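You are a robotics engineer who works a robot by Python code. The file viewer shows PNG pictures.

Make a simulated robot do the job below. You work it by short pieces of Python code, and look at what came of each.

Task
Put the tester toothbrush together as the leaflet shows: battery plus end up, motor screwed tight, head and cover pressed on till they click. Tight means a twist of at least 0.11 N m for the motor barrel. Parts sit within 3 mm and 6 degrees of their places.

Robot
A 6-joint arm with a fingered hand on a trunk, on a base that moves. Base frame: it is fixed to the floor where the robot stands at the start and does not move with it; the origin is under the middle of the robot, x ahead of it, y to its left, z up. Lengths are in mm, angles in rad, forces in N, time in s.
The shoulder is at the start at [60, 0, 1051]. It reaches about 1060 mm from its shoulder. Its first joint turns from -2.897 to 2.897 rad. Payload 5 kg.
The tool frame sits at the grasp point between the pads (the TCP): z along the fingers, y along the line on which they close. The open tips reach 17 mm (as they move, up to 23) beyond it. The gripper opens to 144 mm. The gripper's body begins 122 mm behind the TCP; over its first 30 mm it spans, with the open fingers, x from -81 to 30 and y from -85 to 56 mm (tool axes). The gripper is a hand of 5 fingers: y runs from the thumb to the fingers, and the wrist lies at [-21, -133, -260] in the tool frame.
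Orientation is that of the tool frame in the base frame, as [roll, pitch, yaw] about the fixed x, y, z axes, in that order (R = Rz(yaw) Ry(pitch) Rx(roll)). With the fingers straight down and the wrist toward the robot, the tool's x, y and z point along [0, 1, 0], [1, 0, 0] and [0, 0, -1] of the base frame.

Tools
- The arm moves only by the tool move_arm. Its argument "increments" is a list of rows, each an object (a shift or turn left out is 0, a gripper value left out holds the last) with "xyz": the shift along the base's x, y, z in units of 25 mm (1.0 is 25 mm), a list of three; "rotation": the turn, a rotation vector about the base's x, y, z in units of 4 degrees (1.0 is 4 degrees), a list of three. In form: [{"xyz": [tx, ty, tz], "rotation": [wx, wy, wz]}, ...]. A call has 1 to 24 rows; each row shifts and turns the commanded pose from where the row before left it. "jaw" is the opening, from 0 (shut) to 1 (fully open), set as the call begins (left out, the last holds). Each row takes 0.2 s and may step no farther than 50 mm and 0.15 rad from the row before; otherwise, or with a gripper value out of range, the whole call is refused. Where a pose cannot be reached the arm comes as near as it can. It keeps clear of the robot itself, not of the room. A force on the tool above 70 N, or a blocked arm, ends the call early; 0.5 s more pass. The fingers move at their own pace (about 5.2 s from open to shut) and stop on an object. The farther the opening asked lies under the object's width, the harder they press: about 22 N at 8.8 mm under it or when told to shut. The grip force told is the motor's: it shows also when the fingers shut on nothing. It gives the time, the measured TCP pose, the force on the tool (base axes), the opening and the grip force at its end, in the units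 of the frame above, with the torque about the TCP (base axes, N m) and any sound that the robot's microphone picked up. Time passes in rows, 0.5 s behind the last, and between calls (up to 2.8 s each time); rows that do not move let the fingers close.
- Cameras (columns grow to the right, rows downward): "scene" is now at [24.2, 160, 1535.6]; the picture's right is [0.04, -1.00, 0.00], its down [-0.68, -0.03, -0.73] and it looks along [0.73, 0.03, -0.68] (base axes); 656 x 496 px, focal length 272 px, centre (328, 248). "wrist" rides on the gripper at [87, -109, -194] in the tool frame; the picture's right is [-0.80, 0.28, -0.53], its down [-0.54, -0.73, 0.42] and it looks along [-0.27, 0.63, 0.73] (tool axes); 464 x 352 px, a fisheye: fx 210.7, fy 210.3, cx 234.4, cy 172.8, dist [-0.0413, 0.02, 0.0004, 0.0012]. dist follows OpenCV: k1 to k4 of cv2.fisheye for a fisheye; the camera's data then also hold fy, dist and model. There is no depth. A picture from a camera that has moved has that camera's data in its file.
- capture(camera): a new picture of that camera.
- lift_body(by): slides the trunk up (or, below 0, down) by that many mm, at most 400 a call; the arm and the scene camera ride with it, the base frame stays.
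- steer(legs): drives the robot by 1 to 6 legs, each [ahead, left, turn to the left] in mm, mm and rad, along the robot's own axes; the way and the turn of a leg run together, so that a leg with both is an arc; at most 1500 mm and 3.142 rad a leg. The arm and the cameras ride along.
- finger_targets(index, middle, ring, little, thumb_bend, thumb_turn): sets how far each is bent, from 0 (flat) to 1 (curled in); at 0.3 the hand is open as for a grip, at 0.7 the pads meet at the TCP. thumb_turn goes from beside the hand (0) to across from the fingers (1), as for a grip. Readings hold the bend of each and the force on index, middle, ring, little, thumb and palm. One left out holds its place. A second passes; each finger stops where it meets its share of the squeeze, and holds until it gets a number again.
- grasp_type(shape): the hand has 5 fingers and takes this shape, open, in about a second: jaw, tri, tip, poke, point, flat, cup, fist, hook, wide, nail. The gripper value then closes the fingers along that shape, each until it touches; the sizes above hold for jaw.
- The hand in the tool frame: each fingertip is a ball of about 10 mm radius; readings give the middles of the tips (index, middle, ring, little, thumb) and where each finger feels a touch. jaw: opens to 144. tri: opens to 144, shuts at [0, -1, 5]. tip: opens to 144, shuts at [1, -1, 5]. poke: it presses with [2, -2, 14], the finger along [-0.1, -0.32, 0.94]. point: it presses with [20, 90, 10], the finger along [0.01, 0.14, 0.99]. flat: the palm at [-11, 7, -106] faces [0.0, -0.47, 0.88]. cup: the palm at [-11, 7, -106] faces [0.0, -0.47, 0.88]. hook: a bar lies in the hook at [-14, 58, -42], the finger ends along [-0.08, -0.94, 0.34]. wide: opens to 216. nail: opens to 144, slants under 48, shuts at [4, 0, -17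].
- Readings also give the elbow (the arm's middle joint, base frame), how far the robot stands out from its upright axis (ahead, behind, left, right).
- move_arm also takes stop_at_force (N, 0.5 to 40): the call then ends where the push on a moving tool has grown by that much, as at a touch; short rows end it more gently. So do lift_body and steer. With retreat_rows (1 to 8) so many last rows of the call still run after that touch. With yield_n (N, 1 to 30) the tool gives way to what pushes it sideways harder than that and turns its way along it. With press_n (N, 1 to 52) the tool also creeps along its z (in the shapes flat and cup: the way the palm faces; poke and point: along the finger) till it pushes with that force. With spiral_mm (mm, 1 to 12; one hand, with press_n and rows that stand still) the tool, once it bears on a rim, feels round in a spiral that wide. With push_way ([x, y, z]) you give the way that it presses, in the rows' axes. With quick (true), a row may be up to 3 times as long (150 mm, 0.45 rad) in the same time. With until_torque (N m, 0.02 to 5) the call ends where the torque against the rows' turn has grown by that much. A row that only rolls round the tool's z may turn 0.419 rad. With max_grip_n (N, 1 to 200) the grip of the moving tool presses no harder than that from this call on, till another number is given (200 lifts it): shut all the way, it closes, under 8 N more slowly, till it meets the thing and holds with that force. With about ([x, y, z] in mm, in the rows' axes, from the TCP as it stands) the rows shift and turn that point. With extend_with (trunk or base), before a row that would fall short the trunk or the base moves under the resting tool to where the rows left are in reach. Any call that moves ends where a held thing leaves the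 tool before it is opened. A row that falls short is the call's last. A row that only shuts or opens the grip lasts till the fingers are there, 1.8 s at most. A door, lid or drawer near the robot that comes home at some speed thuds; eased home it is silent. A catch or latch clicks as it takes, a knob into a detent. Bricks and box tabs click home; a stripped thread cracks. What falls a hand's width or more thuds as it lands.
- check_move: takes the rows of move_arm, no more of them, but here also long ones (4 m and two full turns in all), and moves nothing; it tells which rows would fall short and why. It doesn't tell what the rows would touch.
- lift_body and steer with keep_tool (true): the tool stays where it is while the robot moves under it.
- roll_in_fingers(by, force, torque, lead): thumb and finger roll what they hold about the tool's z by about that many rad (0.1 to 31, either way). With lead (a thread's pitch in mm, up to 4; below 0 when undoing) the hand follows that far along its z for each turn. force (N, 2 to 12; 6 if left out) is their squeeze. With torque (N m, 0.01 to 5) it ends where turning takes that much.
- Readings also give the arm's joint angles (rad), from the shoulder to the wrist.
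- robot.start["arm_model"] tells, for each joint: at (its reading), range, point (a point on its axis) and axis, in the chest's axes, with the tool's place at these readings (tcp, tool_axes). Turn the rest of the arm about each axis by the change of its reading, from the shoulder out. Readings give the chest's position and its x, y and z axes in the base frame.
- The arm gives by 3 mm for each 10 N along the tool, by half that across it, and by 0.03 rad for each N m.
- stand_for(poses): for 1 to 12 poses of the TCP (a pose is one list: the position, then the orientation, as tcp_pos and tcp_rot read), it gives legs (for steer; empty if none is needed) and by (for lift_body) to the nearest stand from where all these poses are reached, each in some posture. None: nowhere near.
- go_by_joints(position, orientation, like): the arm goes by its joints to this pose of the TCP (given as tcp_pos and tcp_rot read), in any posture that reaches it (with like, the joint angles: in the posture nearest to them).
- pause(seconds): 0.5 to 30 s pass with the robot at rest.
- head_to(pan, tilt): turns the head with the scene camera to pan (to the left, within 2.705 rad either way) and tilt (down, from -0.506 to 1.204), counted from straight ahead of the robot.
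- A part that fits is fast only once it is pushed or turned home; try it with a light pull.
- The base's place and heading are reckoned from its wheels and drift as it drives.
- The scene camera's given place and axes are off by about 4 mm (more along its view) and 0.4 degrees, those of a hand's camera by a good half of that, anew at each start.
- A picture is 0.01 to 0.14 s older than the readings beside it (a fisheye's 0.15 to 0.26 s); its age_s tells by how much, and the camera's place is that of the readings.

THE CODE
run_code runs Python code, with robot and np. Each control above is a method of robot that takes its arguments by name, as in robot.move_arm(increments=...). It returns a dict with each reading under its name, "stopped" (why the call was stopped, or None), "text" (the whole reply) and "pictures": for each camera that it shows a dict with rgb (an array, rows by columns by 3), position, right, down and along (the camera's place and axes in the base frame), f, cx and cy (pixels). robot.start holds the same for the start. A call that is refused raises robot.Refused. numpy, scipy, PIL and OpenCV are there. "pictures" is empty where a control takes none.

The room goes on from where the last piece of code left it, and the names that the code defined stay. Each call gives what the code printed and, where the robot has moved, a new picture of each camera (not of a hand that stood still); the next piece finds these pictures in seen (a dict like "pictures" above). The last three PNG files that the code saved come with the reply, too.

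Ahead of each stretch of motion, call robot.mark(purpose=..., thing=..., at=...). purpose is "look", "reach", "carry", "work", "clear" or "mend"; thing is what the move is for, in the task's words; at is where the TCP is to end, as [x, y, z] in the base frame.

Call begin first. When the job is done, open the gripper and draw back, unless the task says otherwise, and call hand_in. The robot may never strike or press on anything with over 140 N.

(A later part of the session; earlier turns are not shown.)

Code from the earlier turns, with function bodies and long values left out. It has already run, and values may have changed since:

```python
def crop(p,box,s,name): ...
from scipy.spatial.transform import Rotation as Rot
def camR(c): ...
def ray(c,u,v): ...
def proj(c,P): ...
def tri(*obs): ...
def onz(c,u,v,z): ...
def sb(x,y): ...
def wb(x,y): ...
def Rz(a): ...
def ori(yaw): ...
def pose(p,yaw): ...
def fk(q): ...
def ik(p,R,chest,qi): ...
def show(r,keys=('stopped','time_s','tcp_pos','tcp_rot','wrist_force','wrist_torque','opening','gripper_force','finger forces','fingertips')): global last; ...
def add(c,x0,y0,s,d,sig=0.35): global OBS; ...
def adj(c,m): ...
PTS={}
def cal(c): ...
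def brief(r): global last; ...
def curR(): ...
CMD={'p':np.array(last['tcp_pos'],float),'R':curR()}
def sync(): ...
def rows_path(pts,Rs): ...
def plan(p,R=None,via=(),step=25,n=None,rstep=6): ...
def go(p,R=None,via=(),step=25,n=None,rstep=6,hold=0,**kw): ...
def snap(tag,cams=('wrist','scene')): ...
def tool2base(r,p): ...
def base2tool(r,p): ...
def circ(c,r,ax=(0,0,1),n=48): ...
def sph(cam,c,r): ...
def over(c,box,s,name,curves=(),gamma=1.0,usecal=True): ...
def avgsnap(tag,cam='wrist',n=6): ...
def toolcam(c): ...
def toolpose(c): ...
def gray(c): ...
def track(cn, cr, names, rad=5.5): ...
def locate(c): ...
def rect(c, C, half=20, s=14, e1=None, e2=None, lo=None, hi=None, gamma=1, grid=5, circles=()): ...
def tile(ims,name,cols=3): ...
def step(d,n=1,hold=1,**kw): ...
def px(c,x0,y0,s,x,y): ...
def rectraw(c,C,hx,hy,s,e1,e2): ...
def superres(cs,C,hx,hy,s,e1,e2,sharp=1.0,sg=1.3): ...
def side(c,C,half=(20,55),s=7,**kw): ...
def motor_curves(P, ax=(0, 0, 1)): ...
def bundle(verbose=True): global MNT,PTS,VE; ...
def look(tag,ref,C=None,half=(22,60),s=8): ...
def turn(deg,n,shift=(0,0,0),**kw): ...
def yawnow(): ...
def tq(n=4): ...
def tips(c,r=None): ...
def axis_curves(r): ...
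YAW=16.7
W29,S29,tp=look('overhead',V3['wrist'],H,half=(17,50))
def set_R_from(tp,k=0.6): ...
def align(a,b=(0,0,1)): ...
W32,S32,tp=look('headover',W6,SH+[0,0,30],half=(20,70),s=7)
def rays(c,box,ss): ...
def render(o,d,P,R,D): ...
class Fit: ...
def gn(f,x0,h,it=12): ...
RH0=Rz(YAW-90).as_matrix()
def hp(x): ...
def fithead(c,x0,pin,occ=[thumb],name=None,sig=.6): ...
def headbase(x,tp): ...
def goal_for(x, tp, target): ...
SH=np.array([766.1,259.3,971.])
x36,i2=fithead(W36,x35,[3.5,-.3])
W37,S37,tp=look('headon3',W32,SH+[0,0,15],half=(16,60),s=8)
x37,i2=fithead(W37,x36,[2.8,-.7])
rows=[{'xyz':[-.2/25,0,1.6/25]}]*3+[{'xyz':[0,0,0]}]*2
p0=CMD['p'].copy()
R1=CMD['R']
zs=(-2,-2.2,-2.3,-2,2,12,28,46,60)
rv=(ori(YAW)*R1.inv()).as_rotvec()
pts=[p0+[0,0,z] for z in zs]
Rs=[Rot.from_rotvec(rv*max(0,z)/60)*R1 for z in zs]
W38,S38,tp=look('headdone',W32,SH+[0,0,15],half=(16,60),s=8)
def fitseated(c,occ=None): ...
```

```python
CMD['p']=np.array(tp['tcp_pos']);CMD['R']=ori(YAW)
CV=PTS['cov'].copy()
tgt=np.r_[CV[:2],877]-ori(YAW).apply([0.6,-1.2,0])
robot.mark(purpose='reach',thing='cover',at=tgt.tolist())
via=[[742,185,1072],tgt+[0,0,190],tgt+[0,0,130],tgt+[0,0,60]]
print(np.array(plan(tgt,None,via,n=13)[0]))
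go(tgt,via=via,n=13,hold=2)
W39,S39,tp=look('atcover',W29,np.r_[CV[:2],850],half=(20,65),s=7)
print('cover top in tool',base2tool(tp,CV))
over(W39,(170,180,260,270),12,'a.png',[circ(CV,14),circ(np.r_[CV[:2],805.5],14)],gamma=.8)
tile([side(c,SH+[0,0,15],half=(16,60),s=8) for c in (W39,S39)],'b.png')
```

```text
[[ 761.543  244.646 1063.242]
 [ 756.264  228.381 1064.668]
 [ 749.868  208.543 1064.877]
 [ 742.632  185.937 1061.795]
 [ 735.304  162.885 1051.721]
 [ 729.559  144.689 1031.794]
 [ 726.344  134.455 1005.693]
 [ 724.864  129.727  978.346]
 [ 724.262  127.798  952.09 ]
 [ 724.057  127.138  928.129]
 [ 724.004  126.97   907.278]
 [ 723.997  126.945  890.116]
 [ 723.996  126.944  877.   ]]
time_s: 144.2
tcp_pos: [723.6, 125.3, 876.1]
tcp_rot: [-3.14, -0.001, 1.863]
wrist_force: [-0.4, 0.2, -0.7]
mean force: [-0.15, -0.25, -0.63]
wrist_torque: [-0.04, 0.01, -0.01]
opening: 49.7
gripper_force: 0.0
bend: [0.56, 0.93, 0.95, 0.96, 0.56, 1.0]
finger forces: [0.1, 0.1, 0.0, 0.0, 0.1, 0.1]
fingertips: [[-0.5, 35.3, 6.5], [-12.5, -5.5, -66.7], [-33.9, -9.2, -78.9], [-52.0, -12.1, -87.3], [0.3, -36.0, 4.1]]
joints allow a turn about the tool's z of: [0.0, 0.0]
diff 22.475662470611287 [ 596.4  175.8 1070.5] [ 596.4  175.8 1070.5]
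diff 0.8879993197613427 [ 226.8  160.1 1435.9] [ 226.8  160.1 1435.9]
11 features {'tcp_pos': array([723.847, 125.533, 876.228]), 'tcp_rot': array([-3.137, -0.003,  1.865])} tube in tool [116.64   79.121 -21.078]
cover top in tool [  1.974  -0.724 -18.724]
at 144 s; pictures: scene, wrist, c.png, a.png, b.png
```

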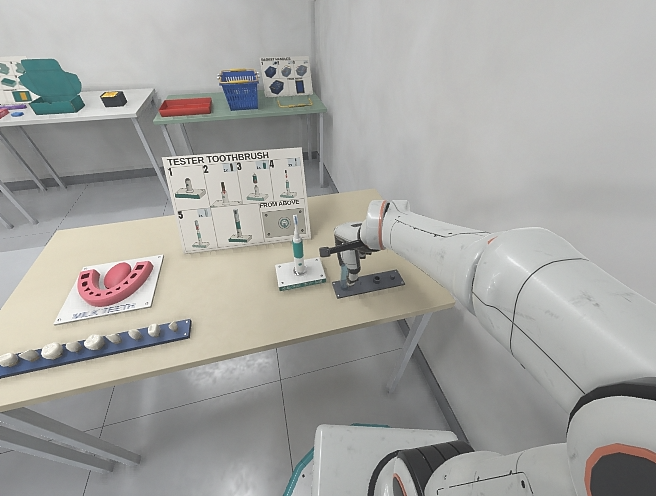

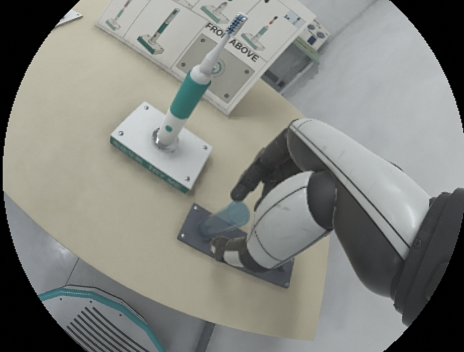

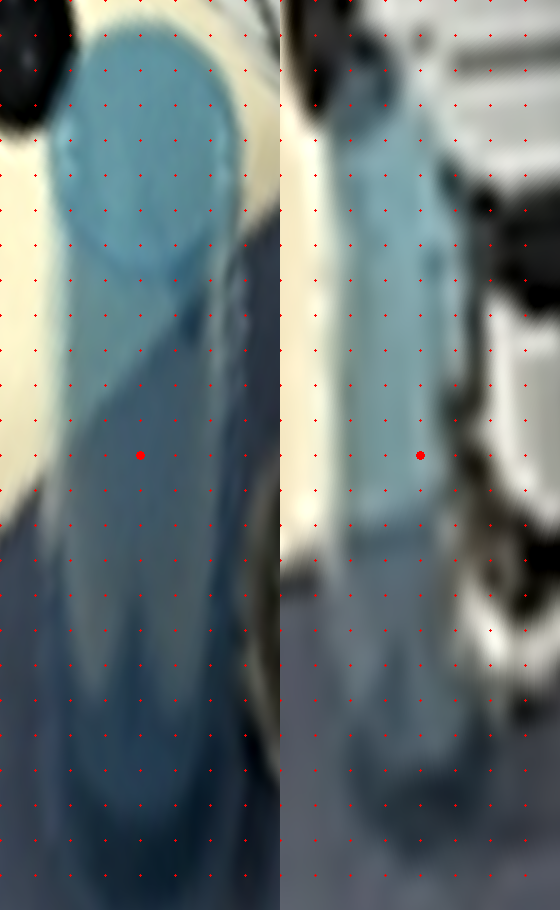

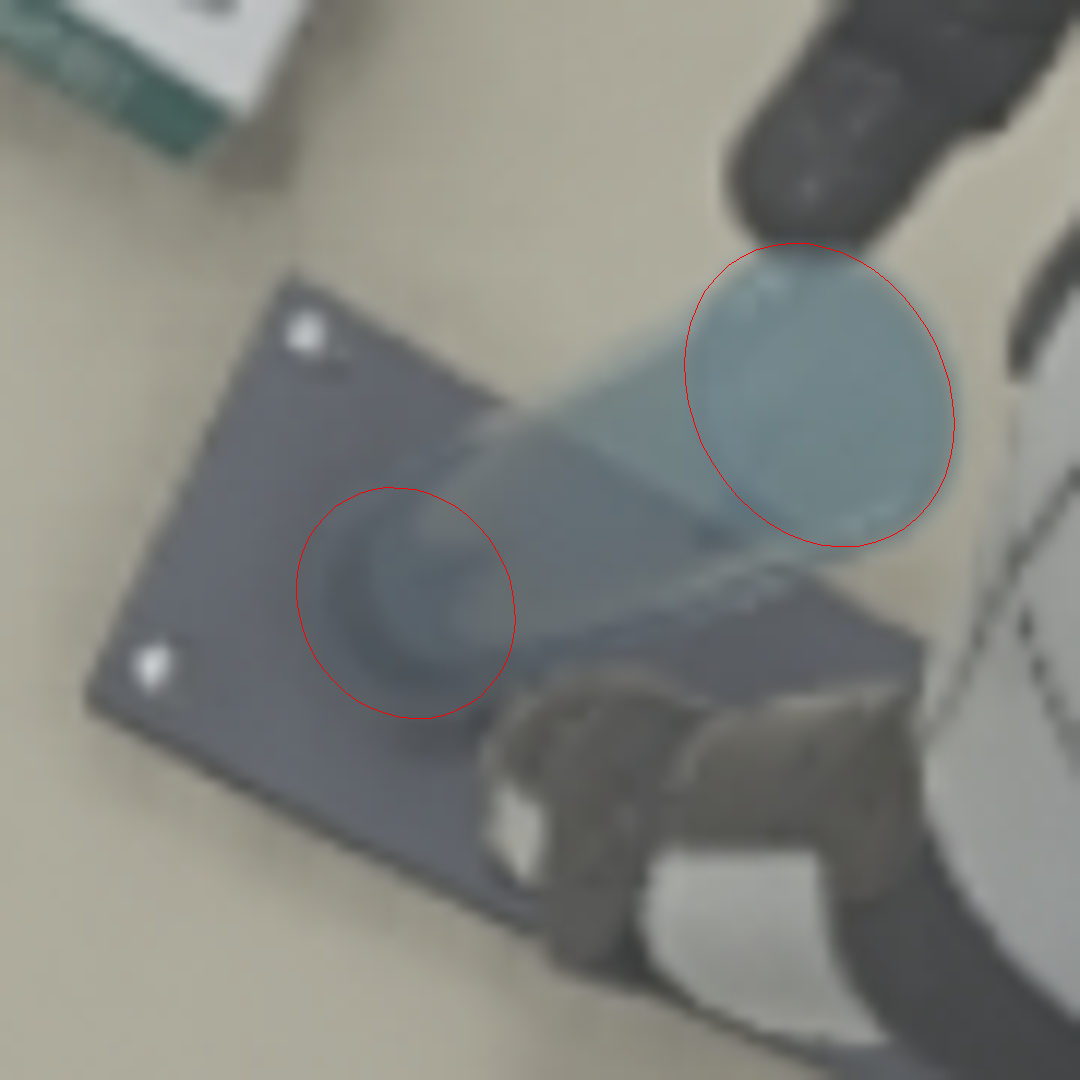

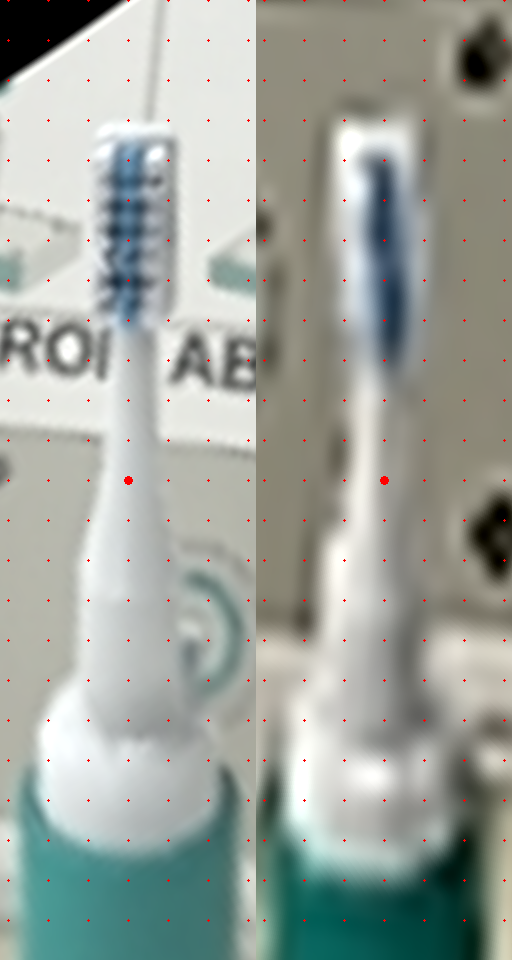

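```python
tile(fitseated(W39),'b.png')
step(ori(YAW).apply([0.9,0,0]),hold=7,jaw=0,max_grip_n=15)
if last['finger forces'][0]<10: brief(robot.move_arm(increments=[{'xyz':[0,0,0]}]*2))
W40,S40,tp=look('gripcover',W39,np.r_[CV[:2],850],half=(20,65),s=7)
print('cover top in tool',base2tool(tp,CV),base2tool(tp,np.r_[CV[:2],805.5]))
over(W40,(170,180,260,270),12,'a.png',[circ(CV,14),circ(np.r_[CV[:2],805.5],14)],gamma=.8)
```

```text
atcover mouth [765.962 258.974 956.309] tilt x,y / turn [ 1.458 -1.364  2.911] 10.53383316915613 [0.127 0.144 0.144 0.321 0.615]
time_s: 147.2
tcp_pos: [724.4, 126.3, 877.2]
tcp_rot: [3.141, -0.001, 1.863]
wrist_force: [0.5, 0.3, 0.8]
mean force: [-0.11, 0.0, -0.05]
wrist_torque: [0.0, 0.01, 0.01]
opening: 24.3
gripper_force: 6.4
bend: [0.64, 1.0, 1.0, 1.0, 0.62, 1.0]
finger forces: [5.7, 0.0, 0.0, 0.0, 5.7, 0.1]
fingertips: [[0.5, 20.4, 6.5], [-11.7, -3.1, -83.3], [-34.0, -7.3, -93.3], [-52.5, -6.5, -100.1], [-0.4, -24.1, 4.6]]
touch: [[2.0, 12.8, 6.3], -, -, -, [2.4, -15.2, 3.8]]
joints allow a turn about the tool's z of: [0.0, 0.0]
time_s: 147.7
tcp_pos: [724.4, 126.3, 877.2]
tcp_rot: [3.141, -0.001, 1.863]
wrist_force: [1.1, -0.3, -0.4]
mean force: [0.31, -0.36, 0.2]
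wrist_torque: [-0.01, -0.01, 0.02]
opening: 24.3
gripper_force: 6.9
bend: [0.64, 1.0, 1.0, 1.0, 0.62, 1.0]
finger forces: [5.8, 0.1, 0.0, 0.0, 5.7, 0.0]
fingertips: [[0.5, 20.4, 6.5], [-11.7, -3.1, -83.3], [-34.0, -7.3, -93.3], [-52.5, -6.5, -100.1], [-0.4, -24.1, 4.6]]
touch: [[2.6, 12.6, 6.1], -, -, -, [1.7, -15.2, 4.0]]
joints allow a turn about the tool's z of: [0.0, 0.0]
diff 3.439246995820272 [ 595.9  178.3 1070. ] [ 595.9  178.3 1070. ]
diff 0.8867566548649357 [ 226.8  160.1 1435.9] [ 226.8  160.1 1435.9]
11 features {'tcp_pos': array([724.173, 127.047, 876.896]), 'tcp_rot': array([ 3.141, -0.002,  1.864])} tube in tool [115.293  78.407 -20.223]
cover top in tool [  0.591  -1.393 -18.065] [ 0.409 -1.417 71.397]
at 148 s; pictures: scene, wrist, b.png, c.png, a.png
```

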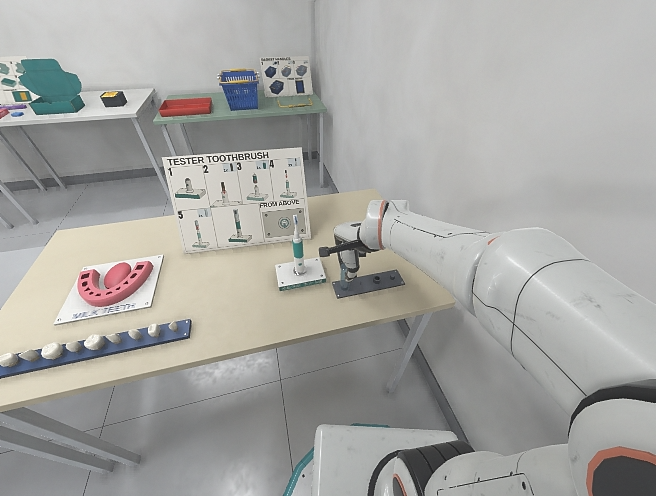

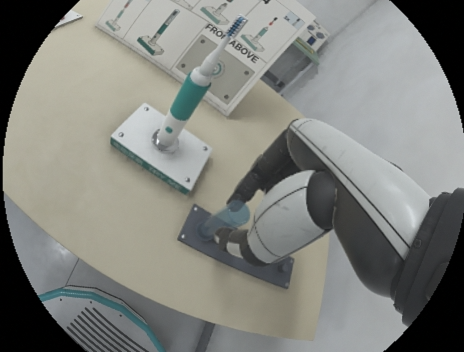

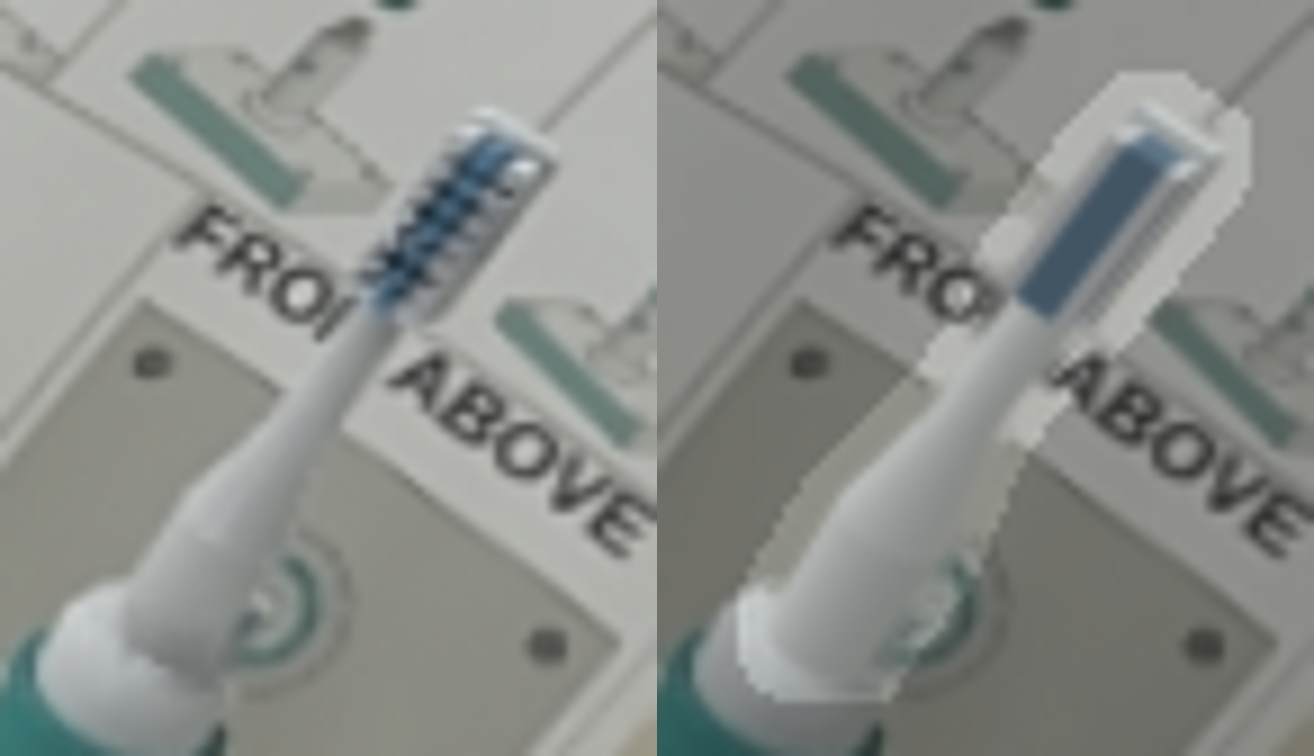

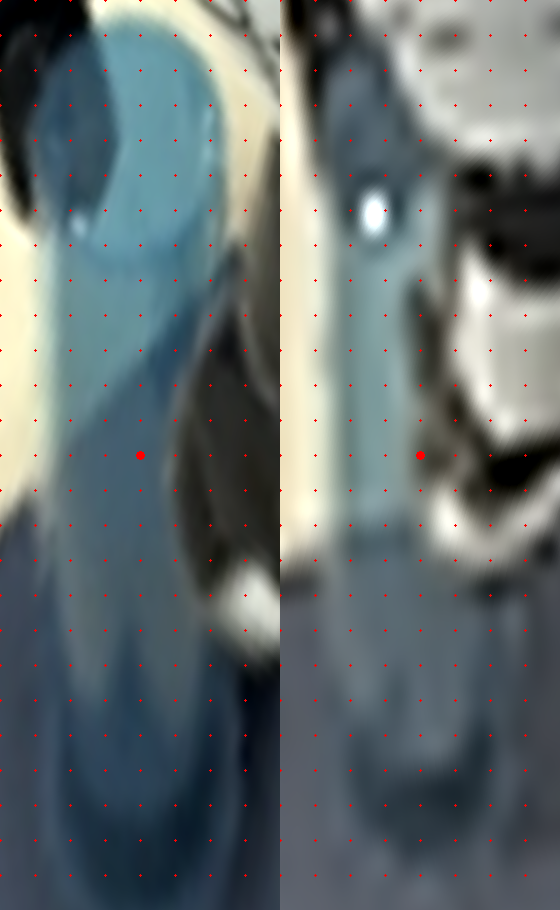

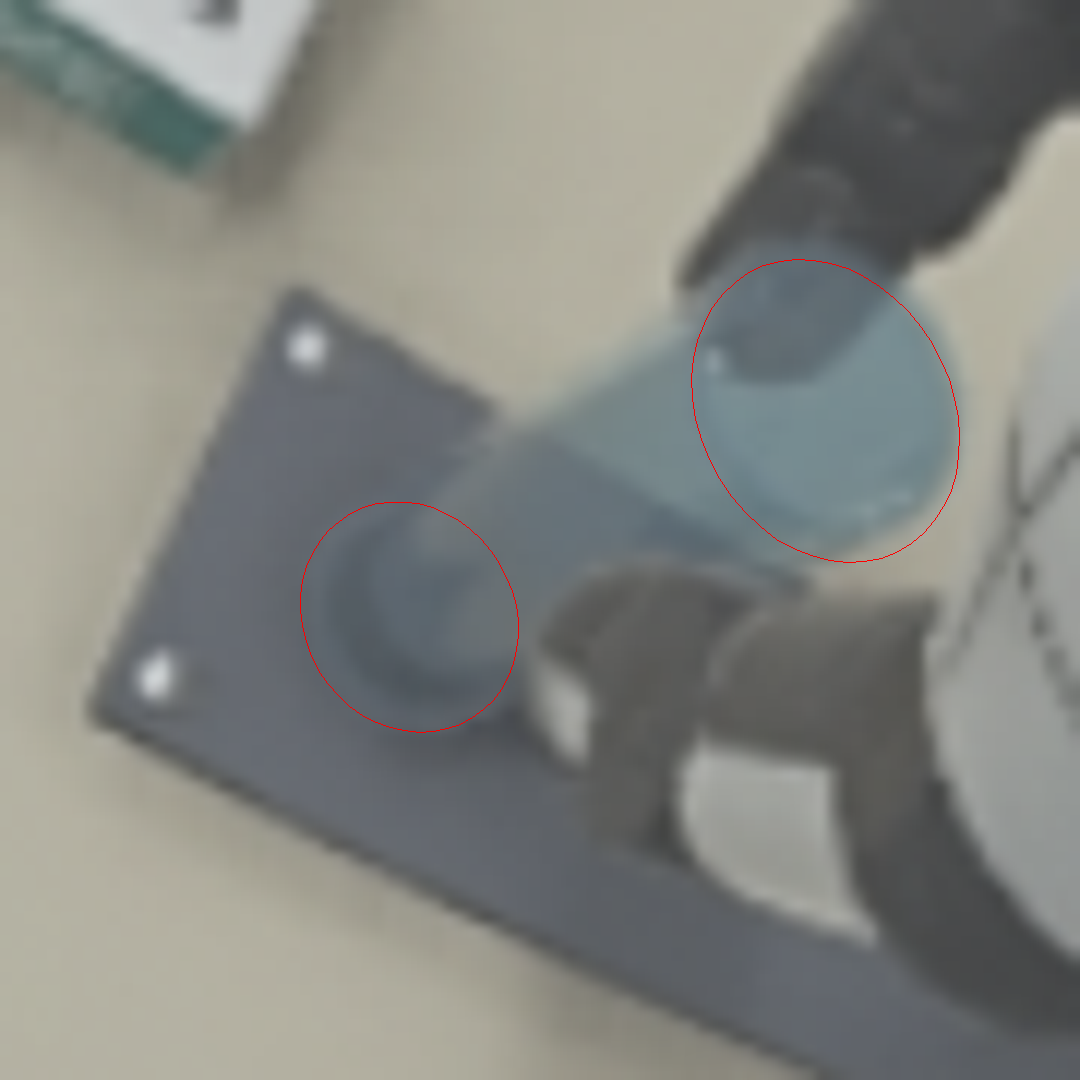

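```python
cb=np.array([0.4,-1.4,71.4]);ct=np.array([2.0,-0.5,-18.1])
Rc=align(ori(YAW).apply(ct-cb))*ori(YAW)
AXIS=np.array([765.9,259.3])
tg=np.r_[AXIS-[1.4,0.4],1031+12]-Rc.apply(cb)+[0.6,0.5,0]
CMD['p']=np.array(tp['tcp_pos']);p0=CMD['p'].copy()
robot.mark(purpose='carry',thing='cover',at=[float(tg[0]),float(tg[1]),1019])
pre=[p0+[0,0,z] for z in (4,12,26)]
CMD['p']=pre[-1]
pts,Rs=plan(tg,Rc,[p0+[0,0,150],p0+[0,0,290],tg+[-8,-25,30]],n=15);CMD['p']=p0
print(np.array(pts))
rows=rows_path(pre+pts,[CMD['R']]*3+Rs)+[{'xyz':[0,0,0]}]*2
ck=robot.check_move(increments=rows)['text'];print(ck)
if ck.startswith('every row'):
    brief(robot.move_arm(increments=rows));CMD['p']=tg;CMD['R']=Rc
    W41,S41,tp=look('coverover',W38,np.r_[AXIS,1070],half=(22,85),s=6)
    over(W41,(170,180,260,270),12,'a.png',[circ(tool2base(tp,ct),14),circ(tool2base(tp,cb),14)],gamma=1)
    over(W41,(170,180,260,270),12,'b.png',gamma=1.2)
    print(tool2base(tp,ct),tool2base(tp,cb))
```

```text
[[ 724.175  127.054  915.497]
 [ 724.198  127.125  931.57 ]
 [ 724.286  127.4    950.883]
 [ 724.521  128.128  973.055]
 [ 725.023  129.691  997.559]
 [ 725.965  132.621 1023.71 ]
 [ 727.579  137.643 1050.619]
 [ 730.172  145.71  1077.075]
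 [ 734.112  157.967 1101.234]
 [ 739.644  175.179 1120.226]
 [ 746.357  196.07  1130.932]
 [ 753.081  217.001 1133.042]
 [ 758.855  234.982 1129.263]
 [ 763.286  248.788 1122.415]
 [ 766.235  257.99  1114.392]]
every row is in reach
fingertips at the last pose, as now bent (base frame): [[785.0, 265.0, 1108.0], [767.0, 244.0, 1197.0], [769.0, 221.0, 1206.0], [775.0, 204.0, 1213.0], [743.0, 252.0, 1110.0]]
time_s: 151.8
tcp_pos: [766.7, 258.8, 1114.0]
tcp_rot: [3.137, -0.014, 1.862]
wrist_force: [0.3, -0.1, 0.2]
mean force: [0.2, 0.03, -0.3]
wrist_torque: [-0.01, -0.02, 0.01]
opening: 24.5
gripper_force: 6.7
bend: [0.64, 1.0, 1.0, 1.0, 0.62, 1.0]
finger forces: [5.9, 0.0, 0.1, 0.0, 5.9, 0.0]
fingertips: [[0.5, 20.4, 6.5], [-11.7, -3.1, -83.3], [-35.5, -5.7, -92.5], [-52.5, -6.5, -100.1], [1.1, -24.3, 3.9]]
touch: [[3.2, 13.6, 4.9], -, -, -, [3.0, -15.2, 3.7]]
joints allow a turn about the tool's z of: [1.571, -1.92]
diff 2.189855178944619 [ 638.   308.2 1308.7] [ 638.   308.2 1308.7]
diff 0.8872197088906373 [ 227.   160.6 1435.9] [ 227.   160.6 1435.9]
9 features {'tcp_pos': array([ 766.504,  258.027, 1114.689]), 'tcp_rot': array([ 3.139, -0.01 ,  1.861])} tube in tool [ -0.119  -0.636 217.323]
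[ 765.455  259.609 1132.807] [ 765.041  258.77  1043.293]
at 152 s; pictures: scene, wrist, c.png, a.png, b.png
```

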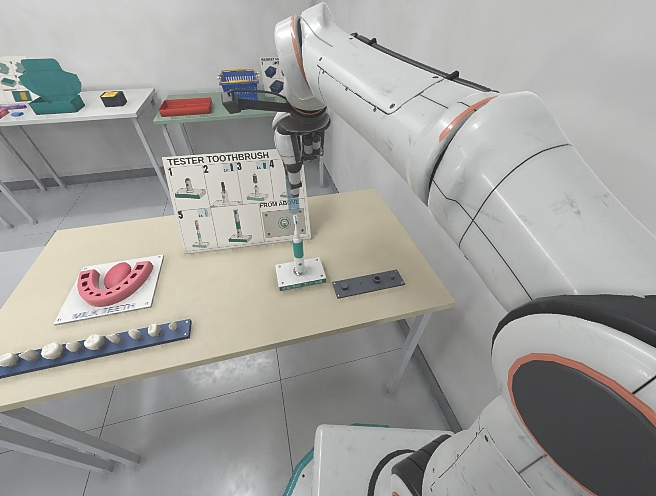

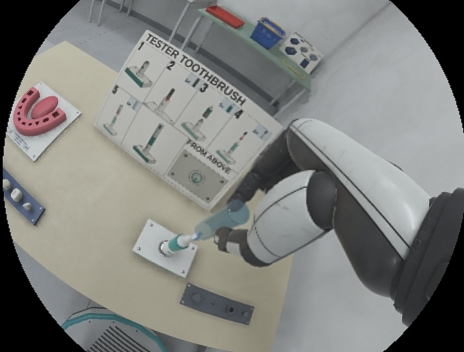

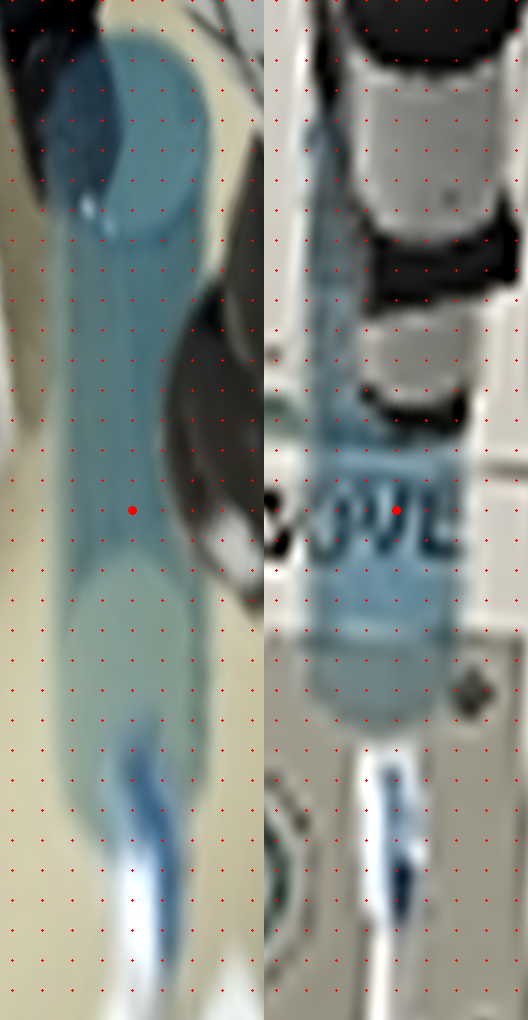

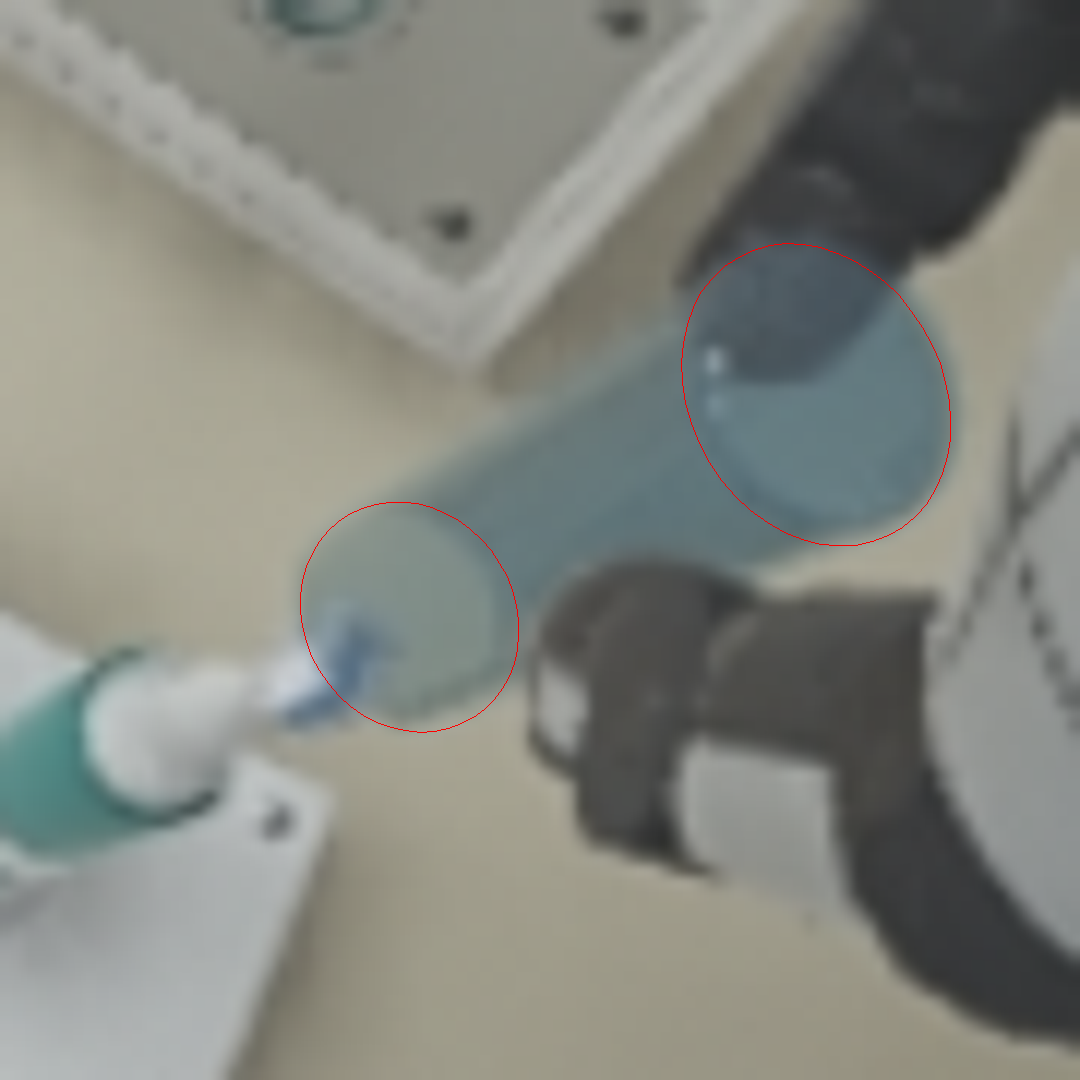

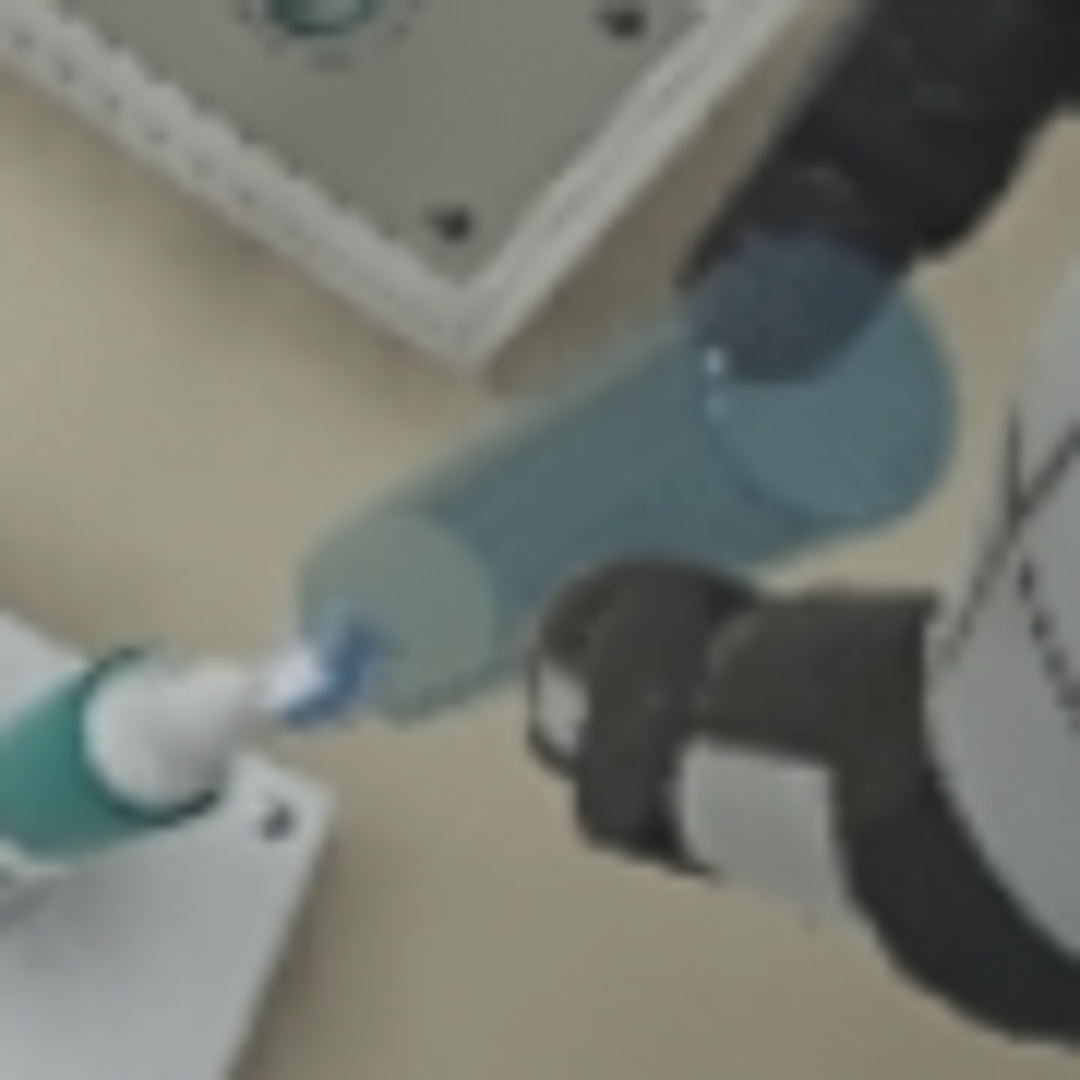

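```python
def px2tool(c,x,y,z,x0=170,y0=180,s=12):
    o,d=ray(toolcam(c),x0+x/s-.5,y0+y/s-.5);return o+d*(z-o[2])/d[2]
cb=px2tool(W41,400,613,71.4);ct=px2tool(W41,827,384,-18.6);print(cb,ct,tool2base(tp,cb),tool2base(tp,ct))
Rm=Rot.from_euler('xyz',tp['tcp_rot']);CMD['p']=np.array(tp['tcp_pos']);CMD['R']=Rm
Rc=align(Rm.apply(ct-cb))*Rm
b0_=tool2base(tp,cb);b1_=np.r_[AXIS,962.5];n=10
us=np.arange(1,n+1)/n;Rs=[Rot.from_rotvec((Rc*Rm.inv()).as_rotvec()*min(1,u*2))*Rm for u in us]
pts=[np.r_[b0_[:2]+(b1_-b0_)[:2]*np.clip((u-.3)/.6,0,1),b0_[2]+(b1_-b0_)[2]*u]-R.apply(cb) for u,R in zip(us,Rs)]
r=robot.move_arm(increments=rows_path(pts,Rs)+[{'xyz':[0,0,0]}],stop_at_force=2.5);brief(r);CMD['p']=pts[-1];CMD['R']=Rc
if r['stopped']:sync()
W42,S42,tp=look('covernose',W38,np.r_[AXIS,985],half=(20,85),s=6)
over(W42,(170,180,260,270),12,'a.png',[circ(tool2base(tp,ct),13.5),circ(tool2base(tp,cb),13.5),circ(np.r_[AXIS,947.5],13.6)],gamma=1)
print(tool2base(tp,ct),tool2base(tp,cb))
tile([side(c,np.r_[AXIS,950],half=(20,40),s=12) for c in (W42,S42)],'b.png')
```

```text
[ 1.843 -1.761 71.4  ] [  1.9     0.333 -18.6  ] [ 764.283  260.05  1043.307] [ 766.282  259.745 1133.308]
time_s: 155.6
tcp_pos: [766.9, 257.8, 1031.5]
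tcp_rot: [3.113, -0.008, 1.864]
wrist_force: [0.9, 0.2, 0.1]
wrist_torque: [-0.01, -0.04, 0.0]
opening: 21.8
gripper_force: 6.7
bend: [0.64, 1.0, 1.0, 1.0, 0.63, 1.0]
finger forces: [5.8, 0.0, 0.1, 0.0, 5.7, 0.0]
fingertips: [[0.5, 20.4, 6.5], [-11.7, -3.1, -83.3], [-35.5, -5.7, -92.5], [-52.5, -6.5, -100.1], [-0.5, -23.9, 3.8]]
touch: [[2.6, 12.6, 6.3], -, -, -, [2.7, -14.3, 3.9]]
joints allow a turn about the tool's z of: [1.92, -2.094]
diff 13.953233166797283 [ 632.7  305.1 1223.2] [ 632.7  305.1 1223.2]
diff 0.888485936270653 [ 227.   160.5 1435.9] [ 227.   160.5 1435.9]
9 features {'tcp_pos': array([ 767.143,  256.589, 1032.361]), 'tcp_rot': array([ 3.111, -0.009,  1.862])} tube in tool [  2.431  -4.336 134.944]
[ 766.418  258.177 1050.979] [766.84  259.103 960.961]
at 156 s; pictures: scene, wrist, c.png, a.png, b.png
```

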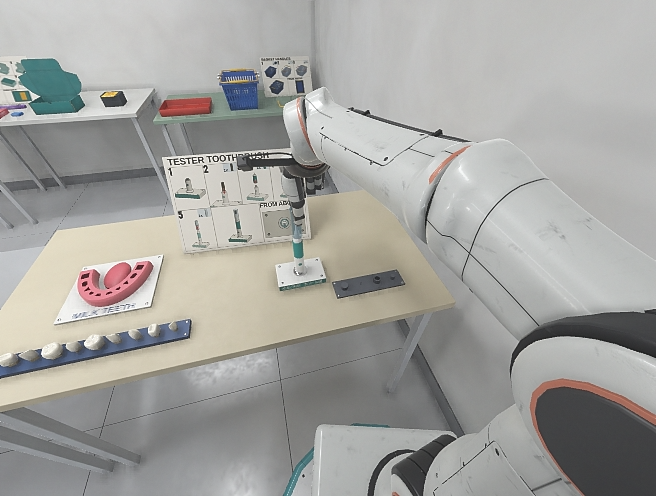

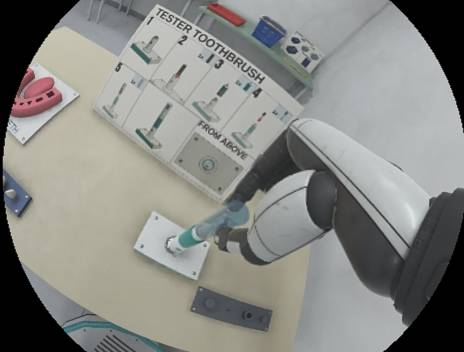

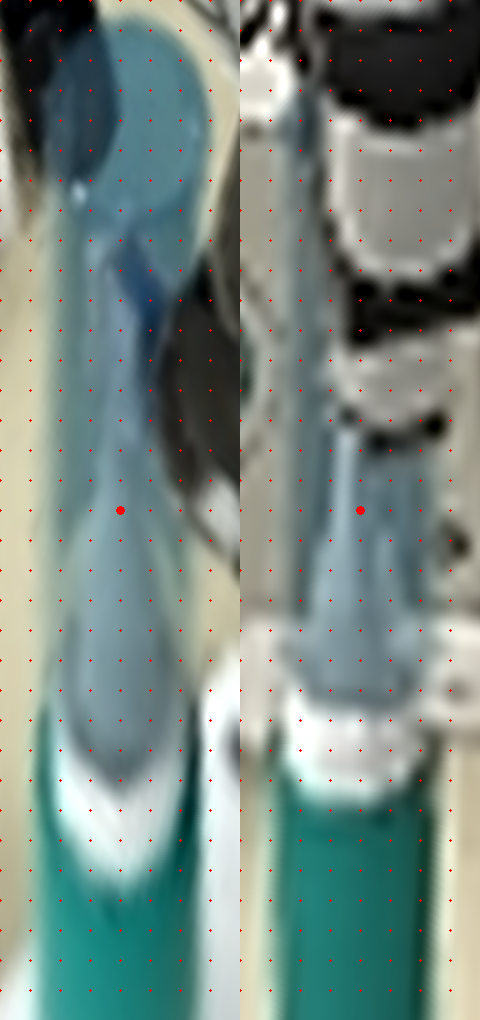

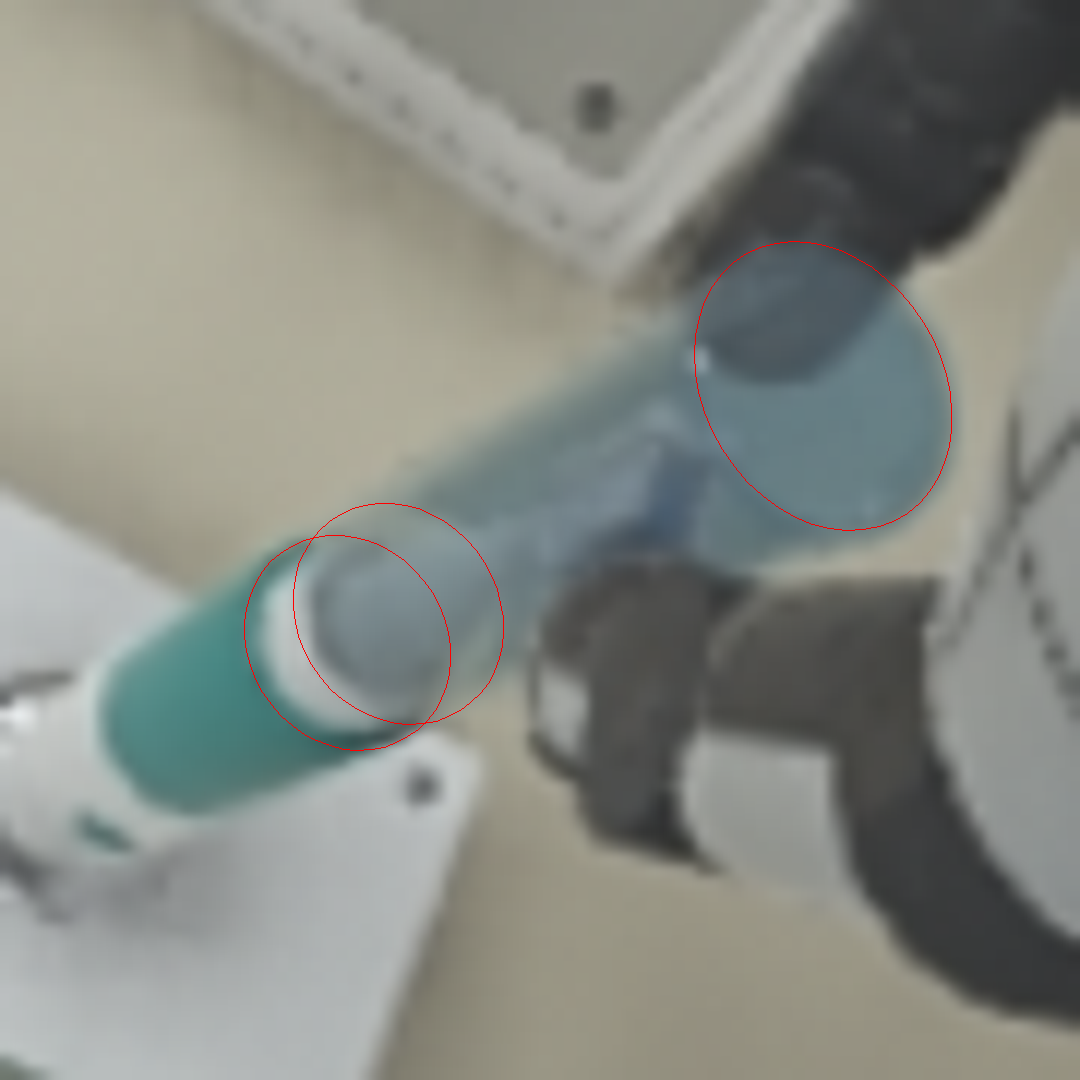

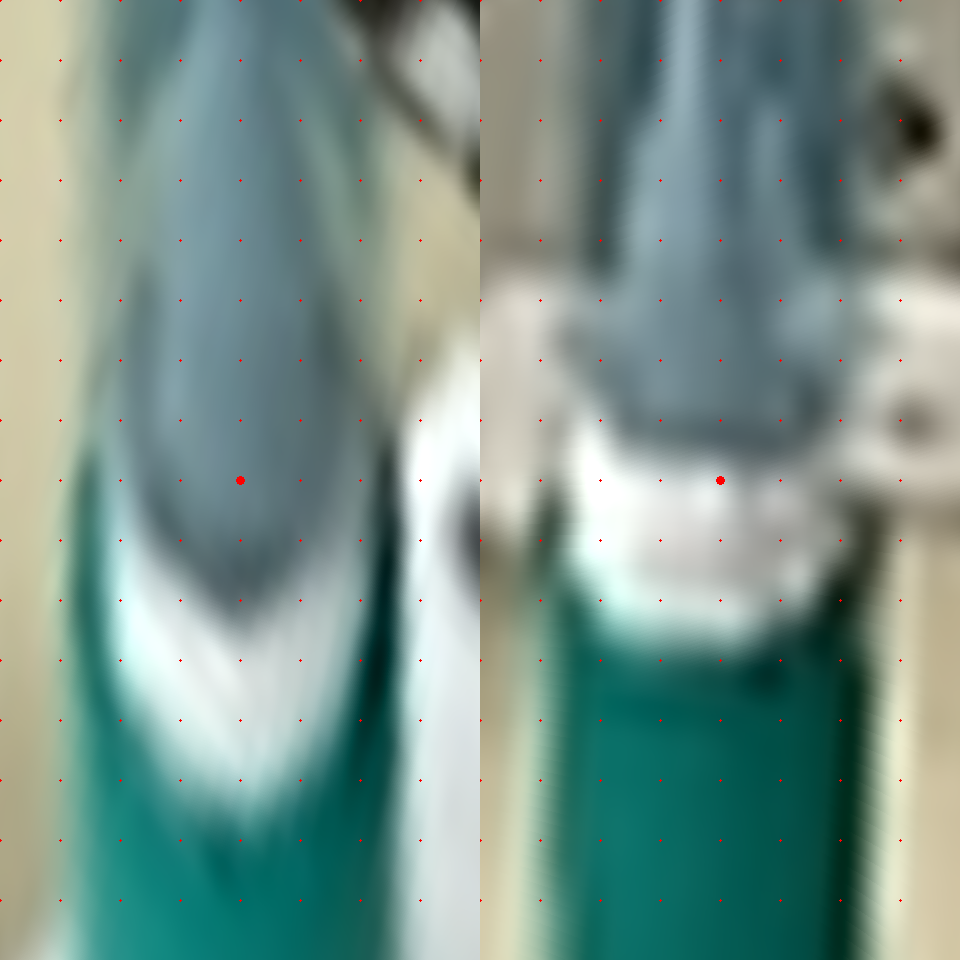

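```python
rows=[{'xyz':[-1.3/25,0.85/25,-1/25],'rotation':[-0.6/4,0,0]}]+[{'xyz':[0,0,-1/25]}]+[{'xyz':[0,0,-1.5/25]}]*10
brief(robot.move_arm(increments=rows,about=curR().apply(cb).tolist(),stop_at_force=3));sync()
W43,S43,tp=look('coveron',W38,np.r_[AXIS,985],half=(20,85),s=6)
over(W43,(170,180,260,270),12,'a.png',[circ(tool2base(tp,ct),13.5),circ(tool2base(tp,cb),13.5),circ(np.r_[AXIS,947.5],13.6)],gamma=1)
print(tool2base(tp,ct),tool2base(tp,cb))
tile([side(c,np.r_[AXIS,950],half=(20,40),s=12) for c in (W43,S43)],'b.png')
```

```text
time_s: 158.5
tcp_pos: [766.0, 259.3, 1017.6]
tcp_rot: [3.115, -0.001, 1.864]
wrist_force: [-0.2, -0.1, 1.6]
wrist_torque: [0.0, 0.0, -0.02]
opening: 22.2
gripper_force: 8.1
bend: [0.64, 1.0, 1.0, 1.0, 0.63, 1.0]
finger forces: [7.0, 0.1, 0.0, 0.0, 6.8, 0.1]
fingertips: [[0.5, 20.4, 6.5], [-11.7, -3.1, -83.3], [-35.5, -5.7, -92.5], [-52.5, -6.5, -100.1], [-0.5, -23.9, 3.8]]
touch: [[1.9, 13.2, 6.8], -, -, -, [2.5, -14.6, 4.2]]
joints allow a turn about the tool's z of: [1.92, -2.094]
heard: snap
diff 1.0019408797021943 [ 632.   308.  1207.1] [ 632.   308.  1207.1]
diff 0.8864892718987674 [ 226.9  160.4 1435.9] [ 226.9  160.4 1435.9]
9 features {'tcp_pos': array([ 765.749,  258.533, 1016.925]), 'tcp_rot': array([3.114, 0.001, 1.864])} tube in tool [  1.557  -2.719 119.518]
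[ 765.019  260.323 1035.524] [765.449 260.27  945.501]
at 159 s; pictures: scene, wrist, c.png, a.png, b.png
```

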